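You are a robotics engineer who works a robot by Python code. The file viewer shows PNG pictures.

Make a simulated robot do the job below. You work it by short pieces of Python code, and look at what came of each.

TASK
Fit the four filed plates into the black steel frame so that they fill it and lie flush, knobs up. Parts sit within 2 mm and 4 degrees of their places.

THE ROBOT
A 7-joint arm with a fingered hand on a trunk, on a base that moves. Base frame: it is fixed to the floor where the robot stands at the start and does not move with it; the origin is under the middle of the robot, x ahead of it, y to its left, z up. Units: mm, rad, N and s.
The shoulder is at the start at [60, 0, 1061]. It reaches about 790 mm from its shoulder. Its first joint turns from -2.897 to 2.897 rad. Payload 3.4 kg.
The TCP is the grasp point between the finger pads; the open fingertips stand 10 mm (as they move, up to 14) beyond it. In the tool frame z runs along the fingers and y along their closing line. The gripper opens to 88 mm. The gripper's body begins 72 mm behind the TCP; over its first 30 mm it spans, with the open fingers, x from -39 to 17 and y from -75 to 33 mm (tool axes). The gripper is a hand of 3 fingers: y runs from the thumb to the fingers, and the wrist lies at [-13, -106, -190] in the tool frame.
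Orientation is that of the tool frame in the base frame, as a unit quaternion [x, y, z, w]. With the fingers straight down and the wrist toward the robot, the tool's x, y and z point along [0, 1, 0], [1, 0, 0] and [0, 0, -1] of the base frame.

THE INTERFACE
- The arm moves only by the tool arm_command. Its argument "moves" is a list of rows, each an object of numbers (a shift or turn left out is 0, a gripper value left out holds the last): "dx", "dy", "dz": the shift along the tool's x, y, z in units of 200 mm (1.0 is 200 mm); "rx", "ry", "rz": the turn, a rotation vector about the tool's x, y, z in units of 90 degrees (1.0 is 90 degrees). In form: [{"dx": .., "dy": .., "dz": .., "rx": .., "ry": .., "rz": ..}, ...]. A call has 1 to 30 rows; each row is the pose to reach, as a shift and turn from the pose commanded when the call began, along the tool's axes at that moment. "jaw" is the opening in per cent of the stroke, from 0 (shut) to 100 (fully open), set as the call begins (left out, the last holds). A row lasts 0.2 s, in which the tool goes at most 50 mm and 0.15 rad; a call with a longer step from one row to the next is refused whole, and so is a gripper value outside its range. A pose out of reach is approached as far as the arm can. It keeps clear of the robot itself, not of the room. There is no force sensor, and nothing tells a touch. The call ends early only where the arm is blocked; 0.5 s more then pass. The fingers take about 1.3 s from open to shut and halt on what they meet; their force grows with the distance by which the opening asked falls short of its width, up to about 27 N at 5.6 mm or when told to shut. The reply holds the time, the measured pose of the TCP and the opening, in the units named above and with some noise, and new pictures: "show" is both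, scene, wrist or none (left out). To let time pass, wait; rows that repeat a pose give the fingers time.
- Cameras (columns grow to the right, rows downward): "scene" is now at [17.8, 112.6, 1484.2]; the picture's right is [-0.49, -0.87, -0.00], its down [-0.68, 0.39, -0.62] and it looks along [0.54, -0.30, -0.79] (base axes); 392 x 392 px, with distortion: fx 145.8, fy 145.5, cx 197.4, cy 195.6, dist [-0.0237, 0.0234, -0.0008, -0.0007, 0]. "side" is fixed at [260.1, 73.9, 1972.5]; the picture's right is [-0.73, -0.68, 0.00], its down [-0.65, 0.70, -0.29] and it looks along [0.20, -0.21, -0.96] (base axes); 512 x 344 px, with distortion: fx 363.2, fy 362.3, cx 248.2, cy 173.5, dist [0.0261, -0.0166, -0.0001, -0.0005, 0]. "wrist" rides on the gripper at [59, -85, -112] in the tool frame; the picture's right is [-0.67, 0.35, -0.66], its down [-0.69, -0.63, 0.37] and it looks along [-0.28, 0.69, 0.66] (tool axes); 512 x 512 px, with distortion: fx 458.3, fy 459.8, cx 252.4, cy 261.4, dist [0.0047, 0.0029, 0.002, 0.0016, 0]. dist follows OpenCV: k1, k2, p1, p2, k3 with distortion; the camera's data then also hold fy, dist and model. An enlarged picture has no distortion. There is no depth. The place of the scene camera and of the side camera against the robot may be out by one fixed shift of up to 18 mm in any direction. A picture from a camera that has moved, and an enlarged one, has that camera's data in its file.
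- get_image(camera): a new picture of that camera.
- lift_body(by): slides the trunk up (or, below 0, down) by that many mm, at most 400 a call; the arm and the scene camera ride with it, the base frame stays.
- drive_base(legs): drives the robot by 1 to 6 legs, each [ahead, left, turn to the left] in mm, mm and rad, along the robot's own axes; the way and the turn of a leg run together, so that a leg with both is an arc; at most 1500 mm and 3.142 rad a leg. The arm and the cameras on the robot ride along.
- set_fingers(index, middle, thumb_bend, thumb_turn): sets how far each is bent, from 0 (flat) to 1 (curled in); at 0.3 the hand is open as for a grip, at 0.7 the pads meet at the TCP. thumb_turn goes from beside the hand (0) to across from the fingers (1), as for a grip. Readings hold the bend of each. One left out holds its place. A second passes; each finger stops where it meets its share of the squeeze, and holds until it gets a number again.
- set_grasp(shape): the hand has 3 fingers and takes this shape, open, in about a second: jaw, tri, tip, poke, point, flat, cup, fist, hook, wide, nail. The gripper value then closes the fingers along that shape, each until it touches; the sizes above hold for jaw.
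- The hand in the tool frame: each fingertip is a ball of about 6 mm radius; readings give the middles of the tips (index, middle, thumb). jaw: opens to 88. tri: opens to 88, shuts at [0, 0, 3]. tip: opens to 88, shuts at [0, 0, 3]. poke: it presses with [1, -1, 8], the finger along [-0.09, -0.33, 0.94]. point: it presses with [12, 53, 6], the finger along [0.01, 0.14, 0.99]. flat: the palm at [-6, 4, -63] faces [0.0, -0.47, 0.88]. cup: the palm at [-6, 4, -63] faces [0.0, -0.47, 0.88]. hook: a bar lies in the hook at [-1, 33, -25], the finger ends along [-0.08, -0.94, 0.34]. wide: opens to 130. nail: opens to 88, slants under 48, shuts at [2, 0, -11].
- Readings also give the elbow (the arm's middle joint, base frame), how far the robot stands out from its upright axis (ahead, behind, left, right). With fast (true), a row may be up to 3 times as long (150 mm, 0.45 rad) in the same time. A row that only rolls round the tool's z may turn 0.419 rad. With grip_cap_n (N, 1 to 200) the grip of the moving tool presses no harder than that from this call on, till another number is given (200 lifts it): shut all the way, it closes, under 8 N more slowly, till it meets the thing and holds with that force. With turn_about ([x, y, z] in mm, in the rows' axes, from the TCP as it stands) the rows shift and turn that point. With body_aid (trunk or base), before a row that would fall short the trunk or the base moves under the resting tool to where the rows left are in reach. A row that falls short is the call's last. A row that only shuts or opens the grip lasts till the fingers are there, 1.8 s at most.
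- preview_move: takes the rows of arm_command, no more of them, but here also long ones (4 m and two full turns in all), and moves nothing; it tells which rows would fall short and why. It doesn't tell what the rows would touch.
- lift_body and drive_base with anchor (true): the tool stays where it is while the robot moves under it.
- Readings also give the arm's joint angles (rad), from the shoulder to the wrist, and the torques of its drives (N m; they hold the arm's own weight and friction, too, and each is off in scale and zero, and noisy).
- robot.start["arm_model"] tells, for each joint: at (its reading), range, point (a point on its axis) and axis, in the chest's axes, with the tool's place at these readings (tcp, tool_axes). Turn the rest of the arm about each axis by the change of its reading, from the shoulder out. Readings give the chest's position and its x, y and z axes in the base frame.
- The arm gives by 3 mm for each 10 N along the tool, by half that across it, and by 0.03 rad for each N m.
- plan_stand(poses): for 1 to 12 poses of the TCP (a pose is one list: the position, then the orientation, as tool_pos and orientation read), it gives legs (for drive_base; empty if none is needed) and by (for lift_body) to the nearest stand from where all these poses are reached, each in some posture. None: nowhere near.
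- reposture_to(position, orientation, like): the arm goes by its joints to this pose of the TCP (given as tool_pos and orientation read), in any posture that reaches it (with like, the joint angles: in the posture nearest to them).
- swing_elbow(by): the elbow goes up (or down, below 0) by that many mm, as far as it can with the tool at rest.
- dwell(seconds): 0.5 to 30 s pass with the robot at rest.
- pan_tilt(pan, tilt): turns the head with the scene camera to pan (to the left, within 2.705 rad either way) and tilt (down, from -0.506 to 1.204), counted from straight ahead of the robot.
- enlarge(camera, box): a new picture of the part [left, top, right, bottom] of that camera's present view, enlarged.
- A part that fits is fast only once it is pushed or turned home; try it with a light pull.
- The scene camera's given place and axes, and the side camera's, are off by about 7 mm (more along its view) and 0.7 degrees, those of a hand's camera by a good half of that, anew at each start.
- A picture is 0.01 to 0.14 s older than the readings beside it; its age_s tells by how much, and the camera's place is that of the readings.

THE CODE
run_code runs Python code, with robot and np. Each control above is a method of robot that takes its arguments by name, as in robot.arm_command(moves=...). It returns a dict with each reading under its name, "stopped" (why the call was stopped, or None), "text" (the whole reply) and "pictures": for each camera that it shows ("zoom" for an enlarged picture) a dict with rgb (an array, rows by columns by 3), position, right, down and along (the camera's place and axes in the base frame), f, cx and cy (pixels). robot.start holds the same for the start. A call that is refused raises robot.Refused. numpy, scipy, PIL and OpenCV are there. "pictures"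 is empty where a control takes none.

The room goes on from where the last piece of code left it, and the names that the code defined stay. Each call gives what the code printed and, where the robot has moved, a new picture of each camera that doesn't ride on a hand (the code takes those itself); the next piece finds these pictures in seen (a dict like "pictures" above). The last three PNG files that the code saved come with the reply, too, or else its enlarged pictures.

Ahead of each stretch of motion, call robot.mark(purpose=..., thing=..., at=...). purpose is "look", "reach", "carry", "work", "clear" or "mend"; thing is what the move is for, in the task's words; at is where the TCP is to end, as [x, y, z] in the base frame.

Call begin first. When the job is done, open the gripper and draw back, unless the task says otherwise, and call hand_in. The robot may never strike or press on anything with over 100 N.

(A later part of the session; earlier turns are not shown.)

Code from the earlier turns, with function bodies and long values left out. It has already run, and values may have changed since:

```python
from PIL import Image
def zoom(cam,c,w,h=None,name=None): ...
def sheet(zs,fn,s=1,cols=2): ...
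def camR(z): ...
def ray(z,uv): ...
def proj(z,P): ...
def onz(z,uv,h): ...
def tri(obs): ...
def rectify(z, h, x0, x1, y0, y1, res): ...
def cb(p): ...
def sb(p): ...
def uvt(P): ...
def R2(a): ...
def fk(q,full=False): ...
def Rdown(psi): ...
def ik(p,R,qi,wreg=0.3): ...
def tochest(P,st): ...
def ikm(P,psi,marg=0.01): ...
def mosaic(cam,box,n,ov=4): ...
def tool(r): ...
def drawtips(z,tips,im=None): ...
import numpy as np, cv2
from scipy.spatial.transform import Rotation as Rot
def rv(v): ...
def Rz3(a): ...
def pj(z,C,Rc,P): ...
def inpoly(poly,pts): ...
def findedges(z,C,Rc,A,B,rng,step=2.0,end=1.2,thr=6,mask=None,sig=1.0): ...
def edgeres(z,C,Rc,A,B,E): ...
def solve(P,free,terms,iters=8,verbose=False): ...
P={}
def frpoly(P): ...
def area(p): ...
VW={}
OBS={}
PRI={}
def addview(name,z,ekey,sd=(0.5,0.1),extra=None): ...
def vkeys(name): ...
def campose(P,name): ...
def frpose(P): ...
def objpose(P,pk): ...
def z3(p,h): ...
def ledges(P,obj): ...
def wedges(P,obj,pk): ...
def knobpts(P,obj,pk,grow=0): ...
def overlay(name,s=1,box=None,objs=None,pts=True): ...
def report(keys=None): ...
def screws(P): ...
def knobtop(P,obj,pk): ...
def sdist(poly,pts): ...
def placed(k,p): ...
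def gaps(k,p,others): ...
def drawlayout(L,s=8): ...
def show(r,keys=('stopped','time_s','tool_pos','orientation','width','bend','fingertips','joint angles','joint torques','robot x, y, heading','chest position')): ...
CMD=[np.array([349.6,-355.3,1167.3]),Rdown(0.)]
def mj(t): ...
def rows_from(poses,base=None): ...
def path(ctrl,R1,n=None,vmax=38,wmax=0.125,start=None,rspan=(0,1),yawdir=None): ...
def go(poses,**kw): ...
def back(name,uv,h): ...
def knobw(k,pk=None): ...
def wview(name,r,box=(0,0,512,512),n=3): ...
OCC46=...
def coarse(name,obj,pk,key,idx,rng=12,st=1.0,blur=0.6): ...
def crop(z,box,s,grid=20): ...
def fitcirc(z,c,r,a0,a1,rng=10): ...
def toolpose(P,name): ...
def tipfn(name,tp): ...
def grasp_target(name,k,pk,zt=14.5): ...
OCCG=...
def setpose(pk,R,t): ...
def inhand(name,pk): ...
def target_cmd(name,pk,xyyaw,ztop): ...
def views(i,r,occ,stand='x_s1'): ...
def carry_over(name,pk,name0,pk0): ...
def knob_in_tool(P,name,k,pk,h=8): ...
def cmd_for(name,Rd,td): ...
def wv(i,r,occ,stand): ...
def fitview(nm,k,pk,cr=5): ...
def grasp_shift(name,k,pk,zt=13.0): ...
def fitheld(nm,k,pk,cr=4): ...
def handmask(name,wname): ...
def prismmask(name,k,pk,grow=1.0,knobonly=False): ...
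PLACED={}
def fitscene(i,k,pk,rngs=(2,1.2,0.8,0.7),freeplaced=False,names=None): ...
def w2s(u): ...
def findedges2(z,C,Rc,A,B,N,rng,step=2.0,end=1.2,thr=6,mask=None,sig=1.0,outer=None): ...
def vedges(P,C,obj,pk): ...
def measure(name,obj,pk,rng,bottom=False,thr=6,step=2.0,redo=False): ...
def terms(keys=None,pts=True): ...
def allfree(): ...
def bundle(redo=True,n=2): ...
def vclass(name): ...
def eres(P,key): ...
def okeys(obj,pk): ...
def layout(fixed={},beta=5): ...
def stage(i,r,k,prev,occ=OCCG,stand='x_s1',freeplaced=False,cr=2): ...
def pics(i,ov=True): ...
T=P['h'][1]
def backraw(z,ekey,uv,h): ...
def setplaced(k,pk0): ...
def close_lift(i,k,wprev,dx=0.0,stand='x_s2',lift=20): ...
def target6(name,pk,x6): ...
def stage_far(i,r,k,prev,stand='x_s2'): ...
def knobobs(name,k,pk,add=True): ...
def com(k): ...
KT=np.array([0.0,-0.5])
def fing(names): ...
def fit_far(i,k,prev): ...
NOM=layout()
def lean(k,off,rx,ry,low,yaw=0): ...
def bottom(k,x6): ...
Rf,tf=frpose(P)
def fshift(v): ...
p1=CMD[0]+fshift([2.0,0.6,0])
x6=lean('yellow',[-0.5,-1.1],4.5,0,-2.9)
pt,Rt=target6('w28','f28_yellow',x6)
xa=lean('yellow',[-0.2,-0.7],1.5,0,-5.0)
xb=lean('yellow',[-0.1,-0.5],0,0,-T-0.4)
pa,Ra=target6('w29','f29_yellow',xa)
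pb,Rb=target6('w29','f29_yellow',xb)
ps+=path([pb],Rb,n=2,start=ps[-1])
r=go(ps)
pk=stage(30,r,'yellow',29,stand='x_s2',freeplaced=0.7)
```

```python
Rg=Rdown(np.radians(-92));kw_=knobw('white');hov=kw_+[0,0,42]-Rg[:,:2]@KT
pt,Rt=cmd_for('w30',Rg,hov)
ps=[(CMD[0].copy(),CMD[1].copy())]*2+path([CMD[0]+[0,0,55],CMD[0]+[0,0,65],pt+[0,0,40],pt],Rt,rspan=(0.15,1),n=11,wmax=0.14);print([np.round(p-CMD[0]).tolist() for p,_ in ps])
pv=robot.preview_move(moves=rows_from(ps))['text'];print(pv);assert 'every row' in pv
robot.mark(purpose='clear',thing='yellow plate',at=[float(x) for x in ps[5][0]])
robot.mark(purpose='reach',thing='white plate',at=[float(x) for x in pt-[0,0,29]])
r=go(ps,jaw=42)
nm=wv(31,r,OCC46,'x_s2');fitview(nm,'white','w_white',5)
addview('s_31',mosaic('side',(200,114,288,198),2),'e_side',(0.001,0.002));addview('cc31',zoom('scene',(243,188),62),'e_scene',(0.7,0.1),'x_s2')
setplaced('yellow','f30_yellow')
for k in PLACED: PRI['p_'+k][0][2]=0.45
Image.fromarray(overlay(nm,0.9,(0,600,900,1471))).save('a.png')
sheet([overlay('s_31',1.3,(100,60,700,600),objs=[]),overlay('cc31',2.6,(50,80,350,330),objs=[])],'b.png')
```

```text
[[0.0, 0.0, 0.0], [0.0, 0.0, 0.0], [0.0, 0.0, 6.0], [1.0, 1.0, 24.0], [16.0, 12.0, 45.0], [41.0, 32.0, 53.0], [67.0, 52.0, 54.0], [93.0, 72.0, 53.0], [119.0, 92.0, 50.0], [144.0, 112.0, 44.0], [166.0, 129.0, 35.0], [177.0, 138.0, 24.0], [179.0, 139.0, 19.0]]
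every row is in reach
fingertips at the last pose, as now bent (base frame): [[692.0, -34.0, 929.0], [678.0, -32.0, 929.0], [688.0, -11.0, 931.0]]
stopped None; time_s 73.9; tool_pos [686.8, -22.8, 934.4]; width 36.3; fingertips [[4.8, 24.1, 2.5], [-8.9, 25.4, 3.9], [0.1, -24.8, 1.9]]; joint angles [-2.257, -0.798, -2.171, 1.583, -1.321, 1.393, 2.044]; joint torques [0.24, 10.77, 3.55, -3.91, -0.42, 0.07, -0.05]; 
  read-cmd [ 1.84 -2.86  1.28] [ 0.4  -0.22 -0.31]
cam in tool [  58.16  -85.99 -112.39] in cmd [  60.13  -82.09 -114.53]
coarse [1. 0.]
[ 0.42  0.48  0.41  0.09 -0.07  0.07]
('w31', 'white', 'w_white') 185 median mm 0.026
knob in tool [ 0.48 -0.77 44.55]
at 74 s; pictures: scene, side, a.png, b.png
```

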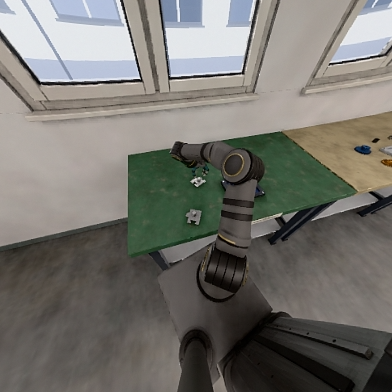

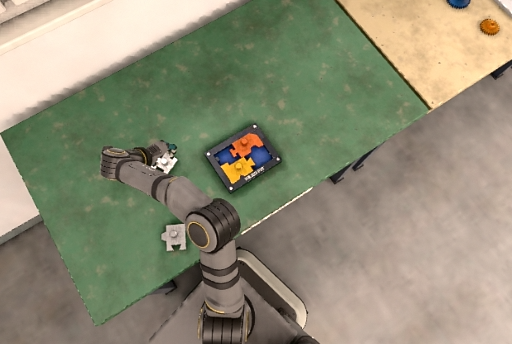

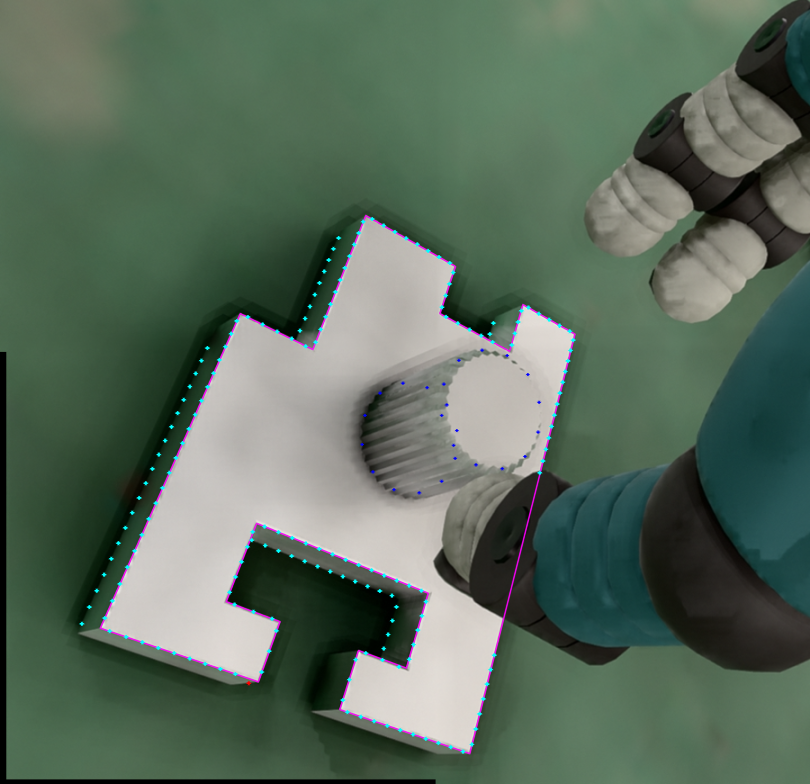

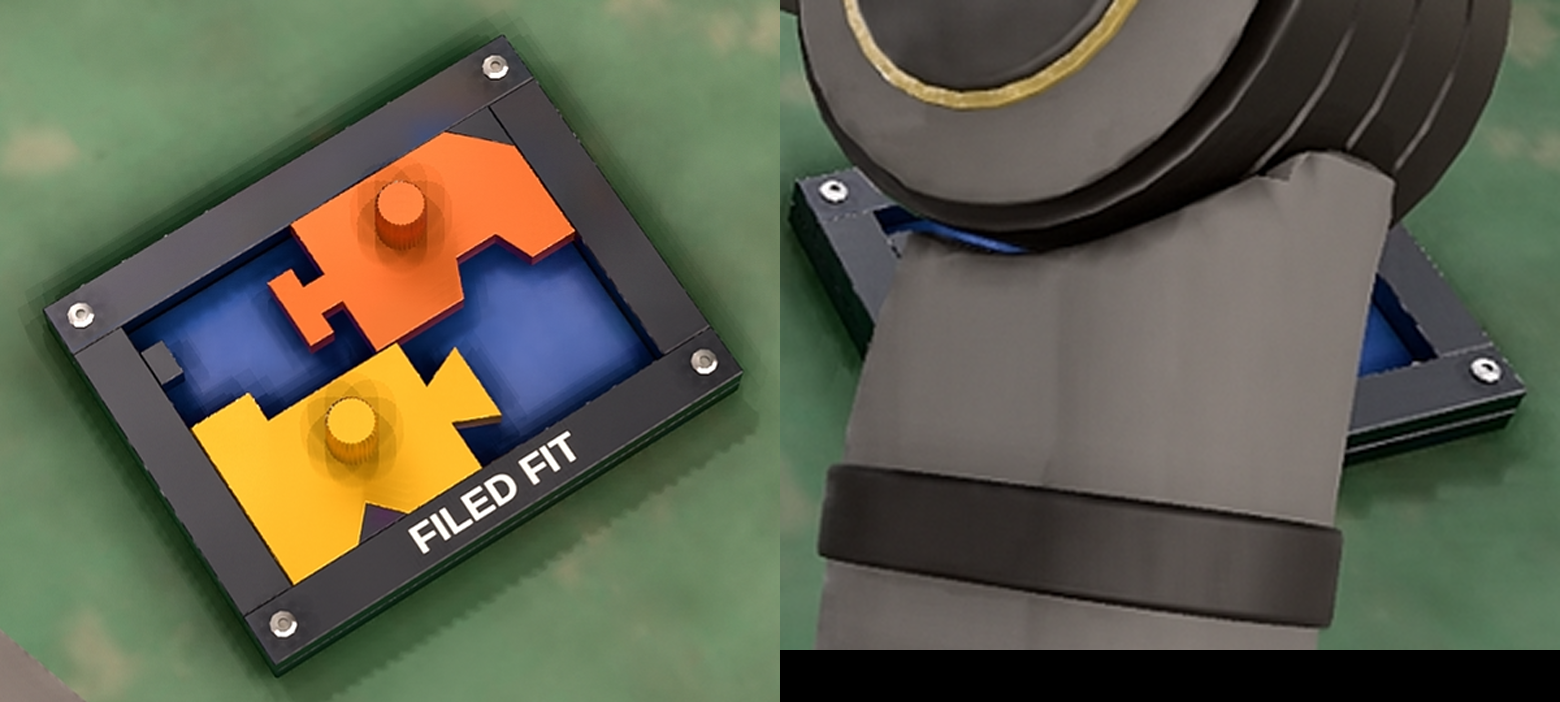

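```python
for k_ in [k for k in OBS if k[0] in('w27','w28','w29','s_27','s_28','s_29','cc27','cc28','cc29','cc30','s_30','cc26')]: del OBS[k_]
knobobs('w31','white','w_white')
def fit_rest(nm):
    m=np.zeros(VW[nm]['z']['rgb'].shape[:2],np.uint8)
    for j,pk in PLACED.items(): m|=prismmask(nm,j,pk,0.8,True)
    VW[nm]['mask']=m
    for j,pk in PLACED.items(): measure(nm,j,pk,0.9)
    mf=m.copy()
    for j,pk in PLACED.items(): mf|=prismmask(nm,j,pk,2)
    VW[nm]['mask']=mf;measure(nm,'frame','w_frame',0.9,thr=3)
fit_rest('s_31')
sd=bundle(n=1)
for k in ('p_orange','p_yellow','f30_yellow','fr','kn_white'): print(k,P[k])
print(knob_in_tool(P,'w31','white','w_white',0))
KT=np.array([0.3,-0.5])
d=grasp_shift('w31','white','w_white',12.8);tgt=CMD[0]+CMD[1]@d;print(d)
r=go(path([tgt+[0,0,d[2]/2],tgt],CMD[1],n=4))
nm=wv(32,r,OCC46,'x_s2');fitview(nm,'white','w_white',3);knobobs('w32','white','w_white')
Image.fromarray(overlay(nm,0.7,(0,500,1000,1471))).save('a.png')
```

```text
w31 white [-0.13  1.2 ] 7.8876811737756585 120
p_orange [100.33  88.61   0.46  -0.01   0.02  -0.01]
p_yellow [43.56 32.46  0.42  0.    0.    0.  ]
f30_yellow [43.68 32.09  0.42  0.03 -0.15  0.07]
fr [150.17 109.7   17.86  17.92  25.91  46.31  36.1   11.19  83.99  98.17   9.03  19.71  20.2 ]
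kn_white [-0.02  1.05]
[ 0.08 -0.72 44.58]
[-0.25 -0.32 31.78]
stopped None; time_s 75.2; tool_pos [686.4, -18.6, 901.1]; width 36.3; fingertips [[4.8, 24.1, 2.5], [-8.9, 25.4, 3.9], [0.1, -24.8, 1.9]]; joint angles [-2.278, -0.855, -2.208, 1.611, -1.372, 1.354, 2.112]; joint torques [-0.12, 10.86, 3.34, -3.5, -0.47, 0.07, 0.06]; 
  read-cmd [ 1.99  0.78 -0.24] [ 0.4  -0.22 -0.31]
cam in tool [  57.9   -82.85 -110.63] in cmd [  59.89  -82.59 -111.2 ]
coarse [0. 1.]
[ 0.23  1.38  1.56  0.06 -0.03 -0.03]
('w32', 'white', 'w_white') 133 median mm 0.014
knob in tool [ 1.16  1.07 10.68]
w32 white [-0.04  1.11] 7.863374719280893 84
at 75 s; pictures: scene, side, a.png
```

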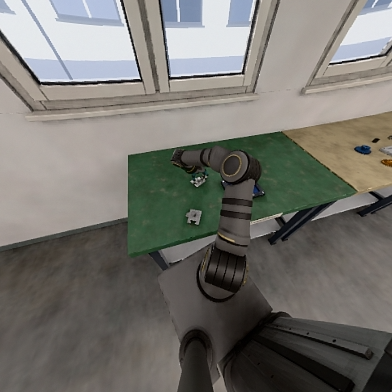

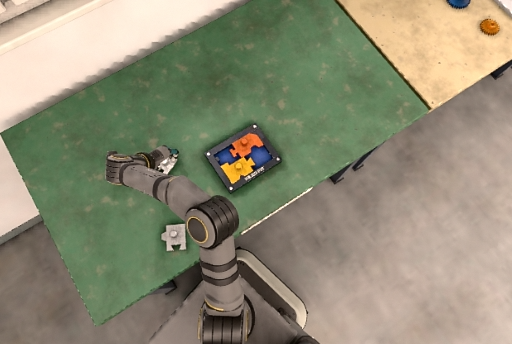

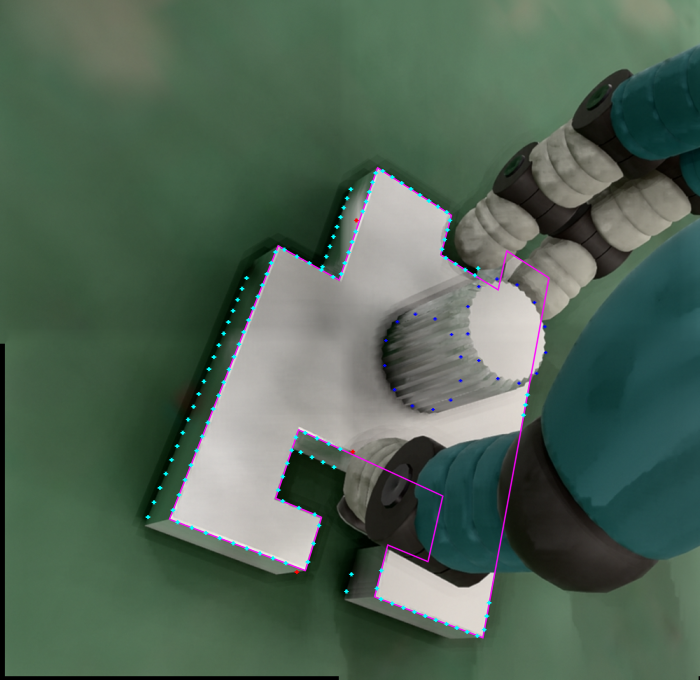

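```python
def close_lift(i,k,wprev,d,stand='x_s2',lift=20):
    tgt=CMD[0]+CMD[1]@np.array(d,float)
    r=go([(tgt,CMD[1])]*4,jaw=9,grip_cap_n=14)
    nm=wv(i,r,OCCG,stand);P['v_'+nm][:]=P['v_'+wprev];pk='f%d_%s'%(i,k)
    setpose(pk,*objpose(P,'w_'+k));fitheld(nm,k,pk);kt=knob_in_tool(P,nm,k,pk,11);print('knob',kt)
    Image.fromarray(overlay(nm,0.6,(0,500,1000,1471))).save('a.png');fing([nm])
    tp=np.array(r['fingertips'])
    if -1.3<kt[0]<1.8 and tp[0,1]-tp[2,1]>21:
        robot.mark(purpose='carry',thing=k+' plate',at=[float(x) for x in frpose(P)[1]+frpose(P)[0]@np.r_[NOM[k][:2],13]])
        r=go(path([CMD[0]+[0,0,lift]],CMD[1],n=4))
        n2=wv(i+1,r,OCCG,stand);P['v_'+n2][:]=P['v_'+wprev];p2='f%d_%s'%(i+1,k);carry_over(n2,p2,nm,pk);fitheld(n2,k,p2);print('knob',knob_in_tool(P,n2,k,p2,11))
        Image.fromarray(overlay(n2,0.6,(0,500,1000,1471))).save('a.png');fing([nm,n2])
    return r
r=close_lift(33,'white','w32',[0.7,1.0,-1.6])
```

```text
stopped None; time_s 76.6; tool_pos [687.1, -22.0, 902.3]; width 14.6; fingertips [[5.6, 11.9, 2.4], [-9.5, 10.6, 2.5], [0.5, -12.1, 2.3]]; joint angles [-2.278, -0.855, -2.208, 1.604, -1.372, 1.358, 2.105]; joint torques [-0.24, 11.36, 3.84, -3.65, -0.42, 0.12, 0.03]; 
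  read-cmd [ 2.01 -1.59 -0.63] [ 0.28 -0.22 -0.31]
cam in tool [  58.2   -84.87 -113.27] in cmd [  60.29  -82.46 -113.32]
f33_white [-134.71  170.63   -8.01   -0.11    0.04 -152.36] in hand [ 1.56  1.19 12.39] [-0.2  -0.58] -105.75
('w33', 'white', 'f33_white') 155 median mm 0.011
knob [0.52 1.38 1.39]
stopped None; time_s 78.0; tool_pos [686.8, -21.4, 921.7]; width 13.3; fingertips [[4.9, 12.7, 3.1], [-9.1, 10.4, 1.8], [1.2, -10.2, 2.8]]; joint angles [-2.262, -0.824, -2.182, 1.59, -1.344, 1.381, 2.066]; joint torques [-0.23, 12.07, 3.76, -4.41, -0.37, 0.29, -0.03]; 
  read-cmd [ 1.71 -0.99 -1.23] [ 0.4  -0.22 -0.31]
cam in tool [  58.16  -83.49 -112.92] in cmd [  59.94  -81.44 -112.52]
f34_white [-133.75  170.94   10.68   -1.14    1.9  -157.23] in hand [ 1.51  1.12 12.7 ] [0.58 1.43] -100.75
('w34', 'white', 'f34_white') 177 median mm 0.010
knob [0.6  1.61 1.7 ]
at 78 s; pictures: scene, side, a.png, b.png
```

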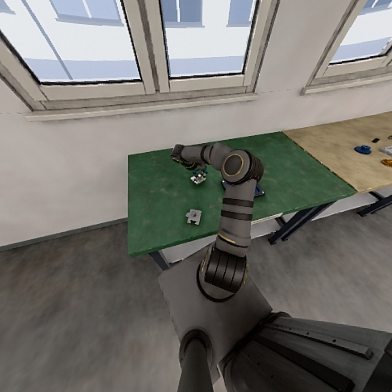

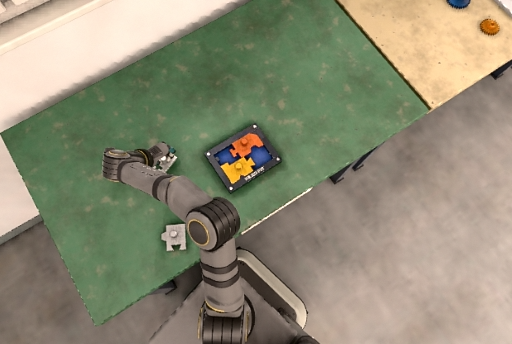

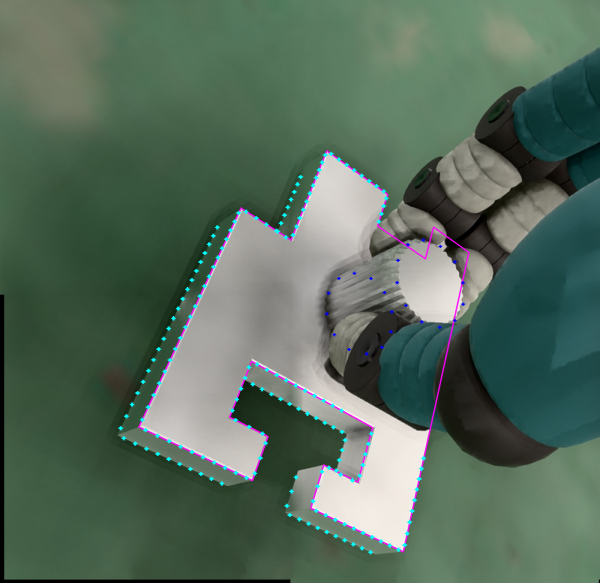

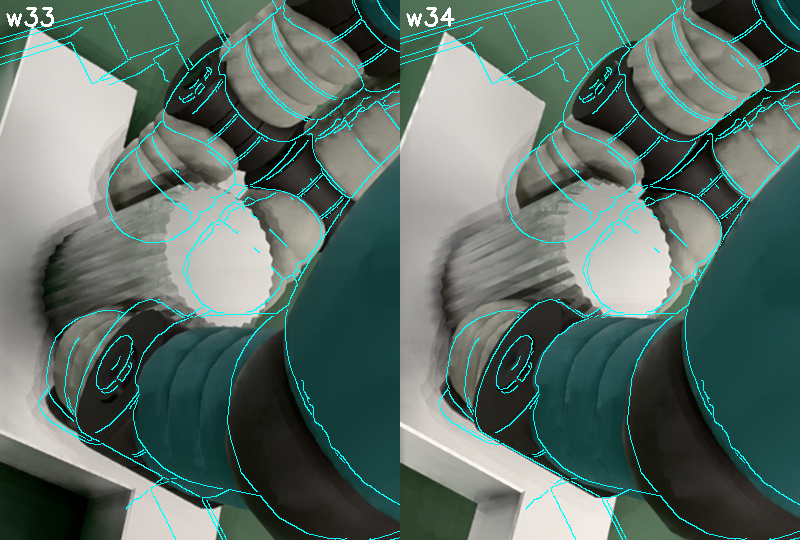

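```python
def fixedL(): return {k:P[pk][[0,1,5]].copy() for k,pk in PLACED.items()}
sd=bundle(redo=False,n=1);NOM=layout(fixedL());print(NOM)
for k in ('white','grey'): print(k,np.sort(gaps(k,NOM[k],NOM))[:24])
x6=lean('white',[0,-0.8],-6,0,8);pt,Rt=target6('w34','f34_white',x6);print(x6,pt)
ps=path([CMD[0]+[0,0,55],pt+[0,0,50],pt+[0,0,40],pt],Rt,n=27,rspan=(0,0.95))
def steps(ps):
    q=[tuple(CMD)]+ps;return max(np.linalg.norm(b[0]-a[0]) for a,b in zip(q,q[1:])),max(Rot.from_matrix(a[1].T@b[1]).magnitude() for a,b in zip(q,q[1:]))
print(steps(ps));Ri,ti=inhand('w34','f34_white');Rw,tw=toolpose(P,'w34')
def clearance(ps,k,wn,pk):
    Ri,ti=inhand(wn,pk);Rw,tw=toolpose(P,wn);p0,R0=VW[wn]['cmd'];out=[]
    s=P['sh_'+k];s=np.concatenate([s+(np.roll(s,-1,0)-s)*t for t in np.linspace(0,1,8)])
    for p,R in ps:
        Rt_=R@R0.T@Rw;b=(z3(s,-P['h'][1])@Ri.T+ti)@Rt_.T+tw+p-p0
        d=min(np.hypot(np.maximum(np.linalg.norm(b[:,:2]-knobw(j,q)[:2],axis=1)-8,0),np.maximum(b[:,2]-knobw(j,q)[2]-22,0)).min() for j,q in PLACED.items())
        out.append((int(b[:,2].min()-frpose(P)[1][2]),int(d)))
    return out
print(clearance(ps,'white','w34','f34_white'));print(robot.preview_move(moves=rows_from(ps))['text'])
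```

```text
{'orange': array([100.33,  88.61,  -0.01]), 'yellow': array([43.56, 32.46,  0.  ]), 'white': array([30.13, 85.03, -0.11]), 'grey': array([120.69,  30.28,  -0.02])}
white [-0.1  -0.04 -0.03  0.03  0.2   0.22  0.3   0.31  0.31  0.33  0.33  0.33  0.34  0.35  0.38  0.38  0.38  0.41  0.41  0.42  0.44  0.45  0.45  0.47]
grey [0.16 0.18 0.21 0.25 0.35 0.37 0.38 0.39 0.39 0.39 0.41 0.41 0.42 0.43 0.45 0.45 0.49 0.52 0.54 0.54 0.55 0.57 0.57 0.69]
[30.13 85.12 19.52 -6.    0.   -0.11] [ 565.62 -160.31  932.83]
(np.float64(11.206489866738297), 0.14246967394075813)
[(0, 181), (2, 181), (6, 182), (11, 181), (17, 179), (22, 176), (27, 168), (32, 155), (35, 140), (38, 126), (40, 112), (42, 100), (44, 89), (45, 80), (46, 73), (46, 67), (46, 58), (45, 47), (44, 36), (41, 28), (35, 22), (28, 17), (21, 13), (15, 13), (11, 13), (9, 13), (8, 13)]
every row is in reach
fingertips at the last pose, as now bent (base frame): [[568.0, -148.0, 929.0], [579.0, -156.0, 929.0], [562.0, -171.0, 929.0]]
at 78 s; pictures: scene, side
```

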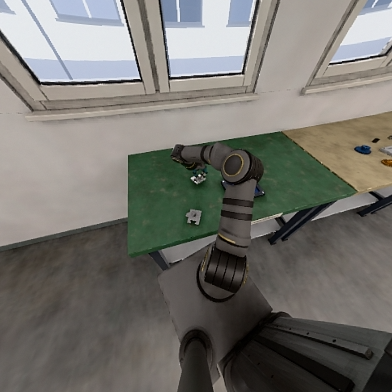

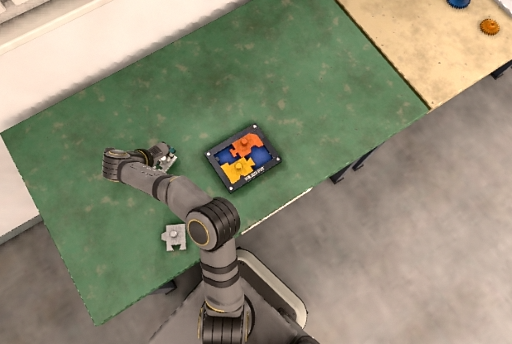

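```python
r=go(ps)
views(35,r,OCCG,'x_s2')
try:
    pk=fit_far(35,'white',34);print(bottom('white',P[pk])[:,:]);pics(35)
except Exception as e:
    print('fit failed',e);Image.fromarray(overlay('w35',0.6,objs=[])).save('a.png')
```

```text
stopped None; time_s 84.2; tool_pos [566.6, -162.2, 931.2]; width 12.8; fingertips [[5.5, 12.0, 3.1], [-9.1, 10.4, 1.8], [-0.6, -12.1, 2.3]]; joint angles [-1.709, -1.295, -1.878, 0.911, -0.524, 1.689, -1.658]; joint torques [0.06, 14.15, 5.0, -1.93, 0.5, 0.11, 0.07]; 
  read-cmd [ 0.98 -1.89 -1.63] [ 0.17 -0.24 -0.25]
cam in tool [  58.41  -85.23 -112.15] in cmd [  57.17  -86.86 -110.15]
coarse [1. 0.] [ 0.  -0.5]
f35_white [28.75 86.15 18.11 -4.54  1.79  3.55] in hand [ 1.22  0.89 12.86] [ 1.09 -0.05] -104.48
('w35', 'white', 'f35_white') 160 median mm 0.015
found [29.77 85.89 18.9  -4.62  1.88  3.53] off nominal [-0.36  0.86  3.63]
in hand [ 1.27  0.83 12.74] [ 1.04 -0.01] -104.48
[('w35', 'frame', 64, 0.04), ('w35', 'orange', 47, 0.04), ('w35', 'yellow', 66, 0.01), ('w35', 'white', 160, 0.02), ('s_35', 'frame', 121, 0.17), ('s_35', 'orange', 9, 0.06), ('s_35', 'yellow', 95, 0.07), ('s_35', 'white', 76, 0.05), ('cc35', 'frame', 295, 0.19), ('cc35', 'orange', 95, 0.15), ('cc35', 'yellow', 152, 0.1), ('cc35', 'white', 103, 0.14)]
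[[ 24.37  66.11   0.6   -0.08  11.66]
 [ 24.35  54.12   1.38  -0.02  12.6 ]
 [ 68.01  54.04   1.27   2.68  10.95]
 [ 68.05  75.66  -0.13   2.57   9.26]
 [ 60.44  75.67  -0.11   2.1    9.55]
 [ 60.43  67.67   0.41   2.14  10.17]
 [ 50.02  67.69   0.43   1.5   10.57]
 [ 50.08  96.1   -1.41   1.35   8.34]
 [ 60.58  96.08  -1.43   2.     7.95]
 [ 60.57  88.09  -0.91   2.04   8.57]
 [ 68.09  88.07  -0.93   2.51   8.29]
 [ 68.13 109.68  -2.33   2.4    6.6 ]
 [  0.49 109.8   -2.16  -1.79   9.14]
 [  0.47  98.14  -1.41  -1.73  10.06]
 [  9.45  98.13  -1.43  -1.17   9.72]
 [  9.42  83.78  -0.5   -1.1   10.84]
 [  0.41  83.79  -0.48  -1.66  11.18]
 [  0.38  66.16   0.66  -1.57  12.56]]
at 84 s; pictures: scene, side, a.png, b.png
```

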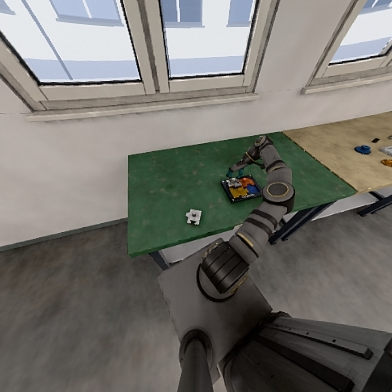

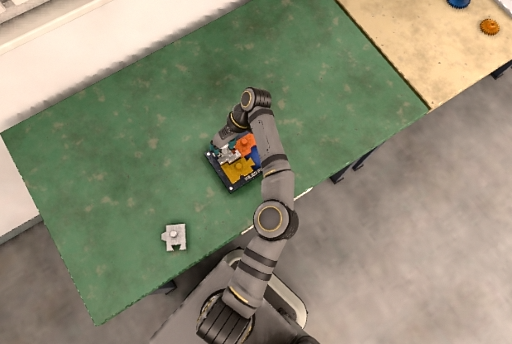

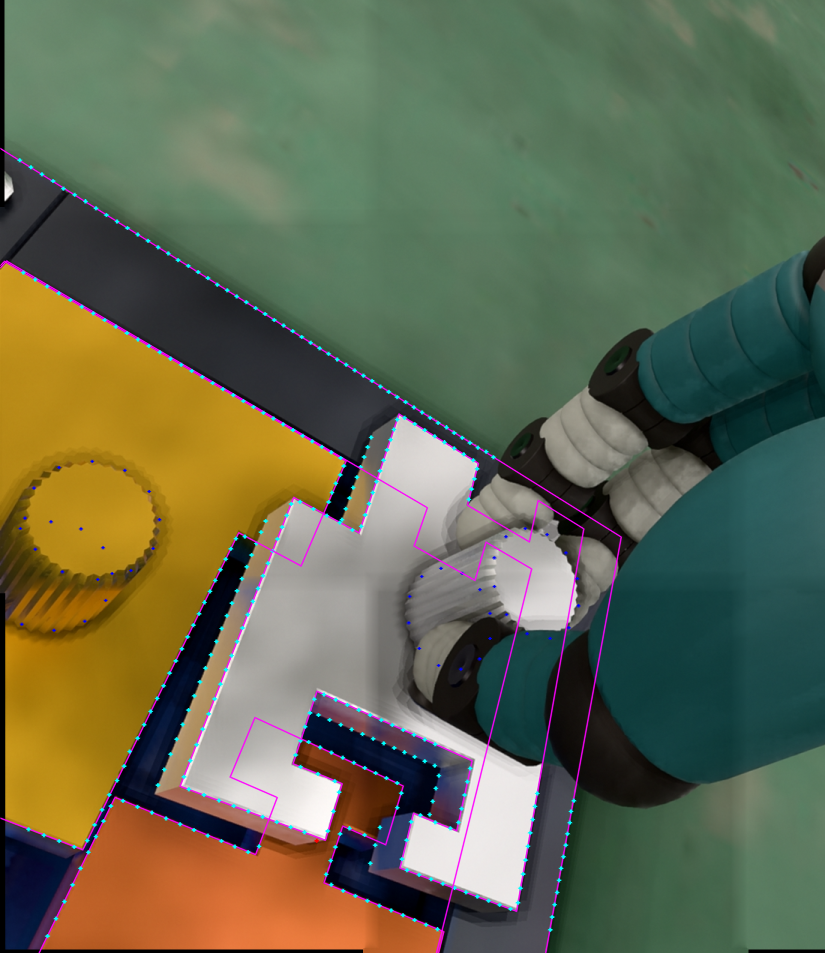

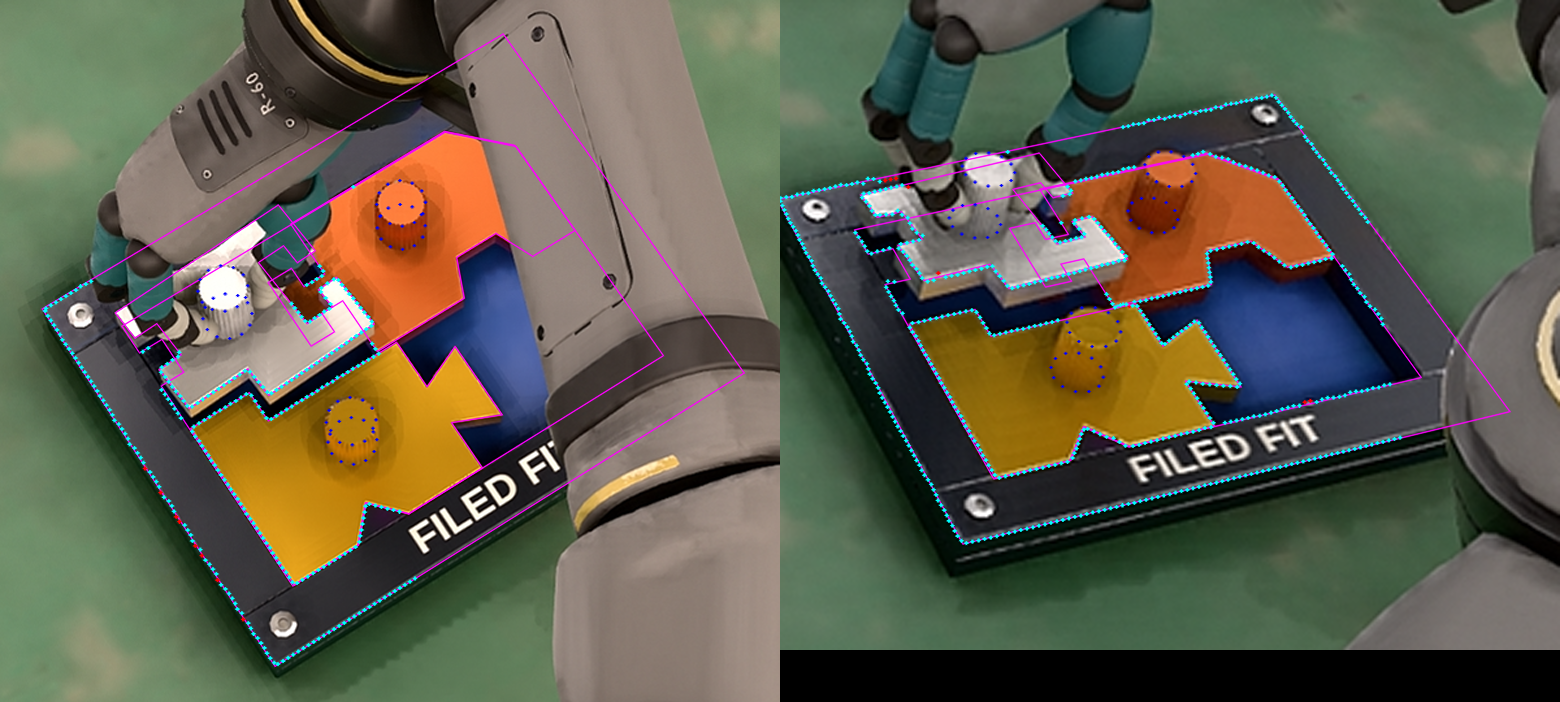

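```python
x6=lean('white',[0,-0.8],-6,0,1.2,yaw=0.08);pt,Rt=target6('w35','f35_white',x6)
r=go(path([pt+[0,0,2],pt],Rt,n=4))
pk=stage(36,r,'white',35,stand='x_s2',freeplaced=0.7);print(bottom('white',P[pk])[[1,2,6,7,11,12,14,17]],P['p_orange'],P['p_yellow']);pics(36)
```

```text
stopped None; time_s 85.6; tool_pos [566.2, -163.6, 923.6]; width 12.9; fingertips [[5.5, 12.0, 3.1], [-9.1, 10.4, 1.8], [0.7, -11.9, 1.3]]; joint angles [-1.688, -1.278, -1.894, 0.97, -0.538, 1.628, -1.593]; joint torques [0.19, 13.47, 5.07, -2.13, 0.49, 0.2, -0.01]; 
  read-cmd [ 1.1  -3.4  -3.03] [ 0.17 -0.32 -0.23]
cam in tool [  58.71  -84.79 -114.3 ] in cmd [  56.44  -87.61 -110.83]
expected [30.13 85.12 12.71 -6.   -0.   -0.02] 
found    [30.6  84.79 12.1  -6.04 -0.38 -1.33] off nominal [ 0.47 -0.23 -1.23]
in hand [ 1.5   0.94 12.7 ] [1.19 0.24] -103.16
[('w36', 'frame', 63, 0.04), ('w36', 'orange', 27, 0.02), ('w36', 'yellow', 48, 0.01), ('w36', 'white', 160, 0.02), ('s_36', 'frame', 110, 0.17), ('s_36', 'yellow', 74, 0.06), ('s_36', 'white', 72, 0.06), ('cc36', 'frame', 299, 0.2), ('cc36', 'orange', 89, 0.18), ('cc36', 'yellow', 152, 0.08), ('cc36', 'white', 105, 0.14)]
[[ 24.35  54.12  -0.15  -0.83   6.37]
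 [ 68.01  54.04  -0.16  -1.75   6.76]
 [ 50.02  67.69   0.14  -1.45   5.17]
 [ 50.08  96.1    0.76  -1.61   2.19]
 [ 68.13 109.68   1.05  -2.07   0.92]
 [  0.49 109.8    1.07  -0.65   0.31]
 [  9.45  98.13   0.81  -0.77   1.62]
 [  0.38  66.16   0.12  -0.4    4.89]] [100.52  88.84   0.22   0.01   0.     0.04] [43.57 32.38  0.26 -0.   -0.    0.06]
at 86 s; pictures: scene, side, a.png, b.png
```

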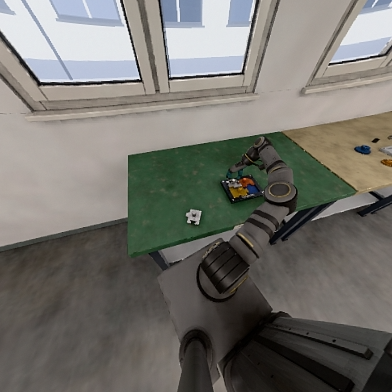

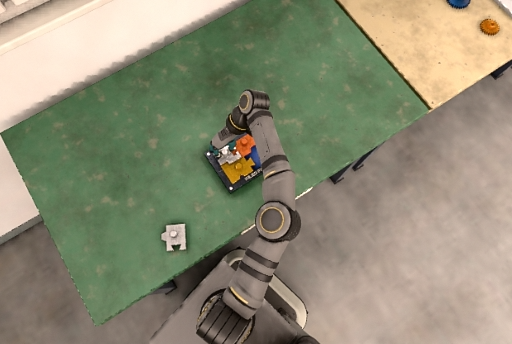

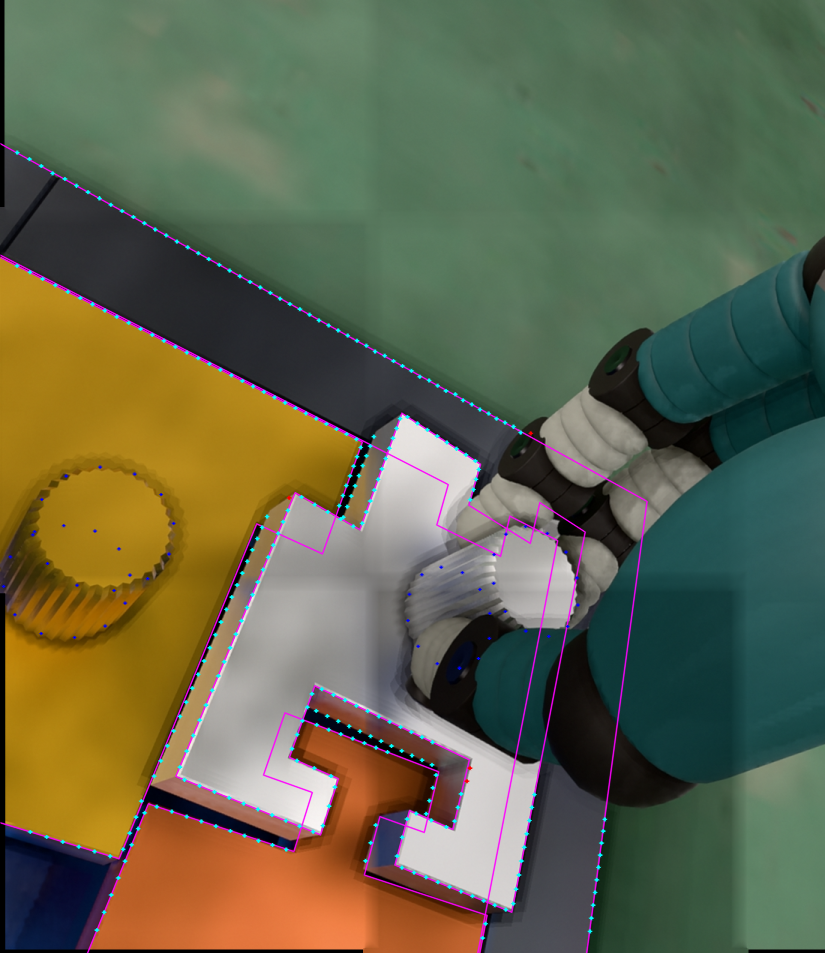

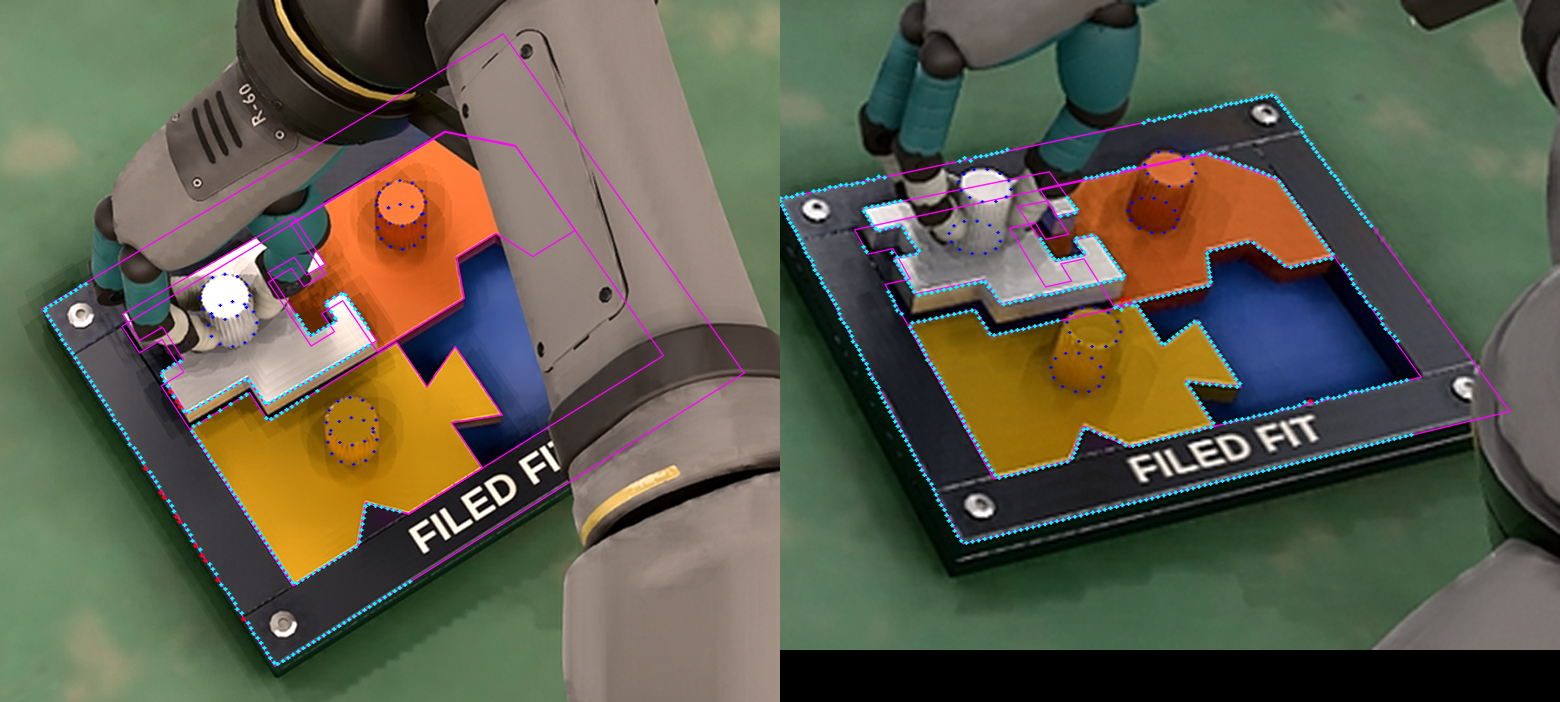

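```python
xa=lean('white',[0.15,-1.0],-7,0,0.9,yaw=0.1);xb=lean('white',[0.15,-0.9],-7.5,0,-1.5,yaw=0.1);xc=lean('white',[0.1,0.7],-7.5,0,-2.4,yaw=0.1)
pa,pb,pc_=[target6('w36','f36_white',x) for x in (xa,xb,xc)]
ps=path([pa[0]],pa[1],n=2);ps+=path([pb[0]],pb[1],n=2,start=ps[-1]);ps+=path([pc_[0]],pc_[1],n=2,start=ps[-1])
r=go(ps)
pk=stage(37,r,'white',36,stand='x_s2',freeplaced=0.7);print(bottom('white',P[pk])[[1,2,6,7,11,12,14,17]],P['p_orange'],P['p_yellow']);pics(37)
```

```text
stopped None; time_s 87.0; tool_pos [569.3, -161.7, 922.4]; width 12.9; fingertips [[5.5, 12.0, 3.1], [-9.1, 10.4, 1.8], [0.7, -11.9, 1.3]]; joint angles [-1.733, -1.297, -1.904, 0.904, -0.543, 1.674, -1.606]; joint torques [-0.5, 13.51, 4.69, -2.46, 0.42, -0.05, 0.01]; 
  read-cmd [ 1.8  -1.23 -1.77] [ 0.03 -0.49 -0.28]
cam in tool [  59.3   -87.3  -112.38] in cmd [  58.1   -87.82 -110.06]
expected [30.23 86.84  9.73 -7.5  -0.   -0.01] 
found    [29.98 86.5  10.15 -8.15  0.12 -0.03] off nominal [-0.15  1.48  0.07]
in hand [ 1.73  0.87 12.69] [0.25 0.39] -103.34
[('w37', 'frame', 63, 0.03), ('w37', 'orange', 27, 0.02), ('w37', 'yellow', 67, 0.02), ('w37', 'white', 160, 0.02), ('s_37', 'frame', 105, 0.17), ('s_37', 'yellow', 82, 0.08), ('s_37', 'white', 65, 0.08), ('cc37', 'frame', 246, 0.19), ('cc37', 'orange', 92, 0.16), ('cc37', 'yellow', 152, 0.08), ('cc37', 'white', 106, 0.11)]
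[[ 24.35  54.12  -0.13   0.57   5.66]
 [ 68.01  54.04  -0.13   0.62   5.57]
 [ 50.02  67.69  -0.15   0.46   3.68]
 [ 50.08  96.1   -0.19   0.18  -0.35]
 [ 68.13 109.68  -0.21   0.06  -2.32]
 [  0.49 109.8   -0.21  -0.01  -2.18]
 [  9.45  98.13  -0.19   0.11  -0.54]
 [  0.38  66.16  -0.15   0.43   4.01]] [100.53  88.9    0.23   0.01   0.     0.03] [43.58 32.35  0.31 -0.   -0.    0.03]
at 87 s; pictures: scene, side, a.png, b.png
```

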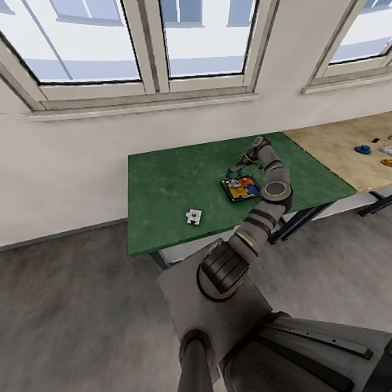

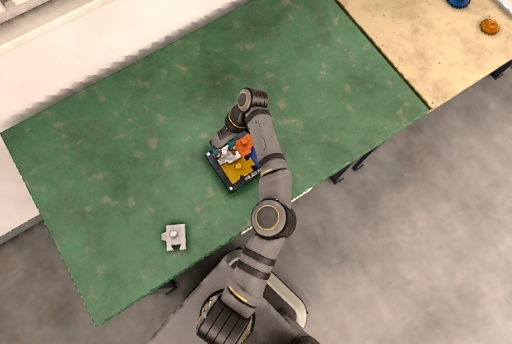

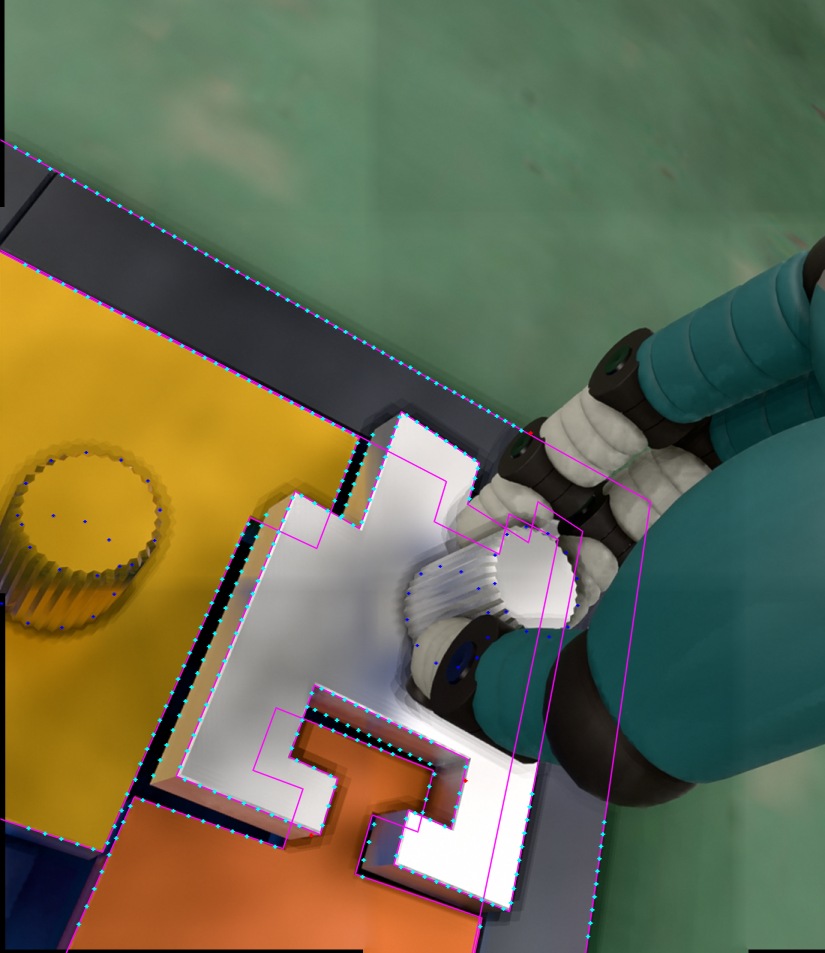

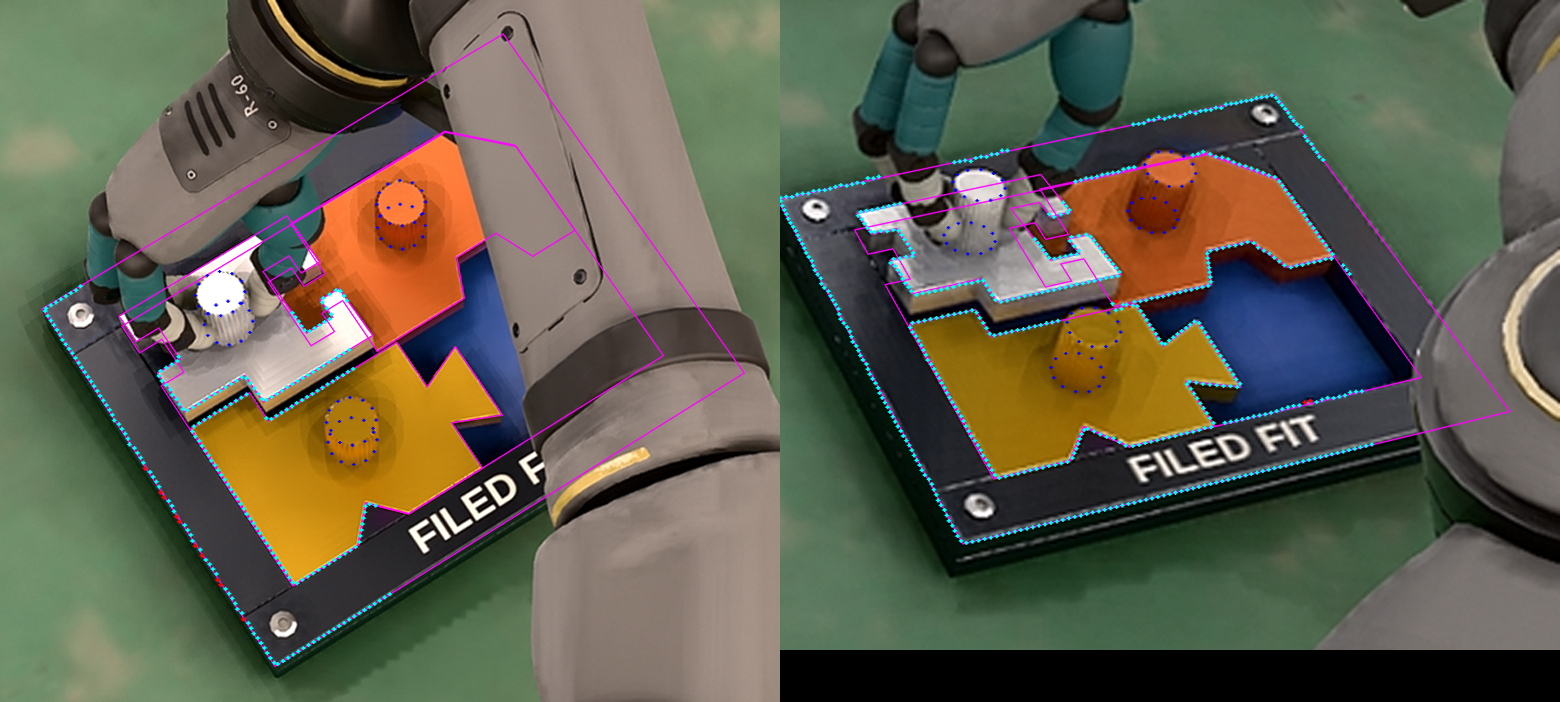

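```python
xa=lean('white',[0.1,-0.2],-4.0,0,-2.9,yaw=0.08);xb=lean('white',[0.1,-0.2],-1.5,0,-4.0,yaw=0.08)
pa,pb=[target6('w37','f37_white',x) for x in (xa,xb)]
ps=path([pa[0]],pa[1],n=2);ps+=path([pb[0]],pb[1],n=2,start=ps[-1])
r=go(ps)
pk=stage(38,r,'white',37,stand='x_s2',freeplaced=0.7);print(bottom('white',P[pk])[[1,2,6,7,11,12,14,17]],P['p_orange'],P['p_yellow']);pics(38)
```

```text
stopped None; time_s 88.1; tool_pos [565.9, -162.5, 919.5]; width 13.6; fingertips [[5.5, 12.0, 3.1], [-9.1, 10.4, 1.8], [0.7, -11.9, 1.3]]; joint angles [-1.609, -1.281, -1.859, 1.073, -0.538, 1.543, -1.646]; joint torques [0.2, 12.76, 5.79, -2.09, 0.55, -0.19, -0.04]; 
  read-cmd [ 1.27 -2.52 -0.44] [ 0.11 -0.05 -0.23]
cam in tool [  59.15  -86.03 -111.35] in cmd [  57.16  -87.69 -110.8 ]
expected [30.23 85.05  5.62 -1.5  -0.   -0.03] 
found    [30.14 85.59  6.79 -3.01 -0.43  0.01] off nominal [0.01 0.56 0.12]
in hand [ 1.86  0.75 12.58] [-0.77  1.11] -103.4
[('w38', 'frame', 63, 0.05), ('w38', 'orange', 11, 0.01), ('w38', 'yellow', 36, 0.07), ('w38', 'white', 159, 0.02), ('s_38', 'frame', 118, 0.17), ('s_38', 'orange', 4, 0.12), ('s_38', 'yellow', 72, 0.12), ('s_38', 'white', 75, 0.07), ('cc38', 'frame', 328, 0.2), ('cc38', 'orange', 86, 0.15), ('cc38', 'yellow', 121, 0.16), ('cc38', 'white', 102, 0.17)]
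[[ 24.35  54.12   0.13   0.14  -0.59]
 [ 68.01  54.04   0.13   0.24  -0.27]
 [ 50.02  67.69   0.1    0.18  -1.12]
 [ 50.08  96.1    0.05   0.14  -2.61]
 [ 68.13 109.68   0.02   0.16  -3.19]
 [  0.49 109.8    0.03   0.01  -3.69]
 [  9.45  98.13   0.05   0.05  -3.01]
 [  0.38  66.16   0.11   0.07  -1.4 ]] [100.23  88.73   0.42   0.    -0.     0.06] [43.27 32.05  1.22  0.    0.03  0.03]
at 88 s; pictures: scene, side, a.png, b.png
```

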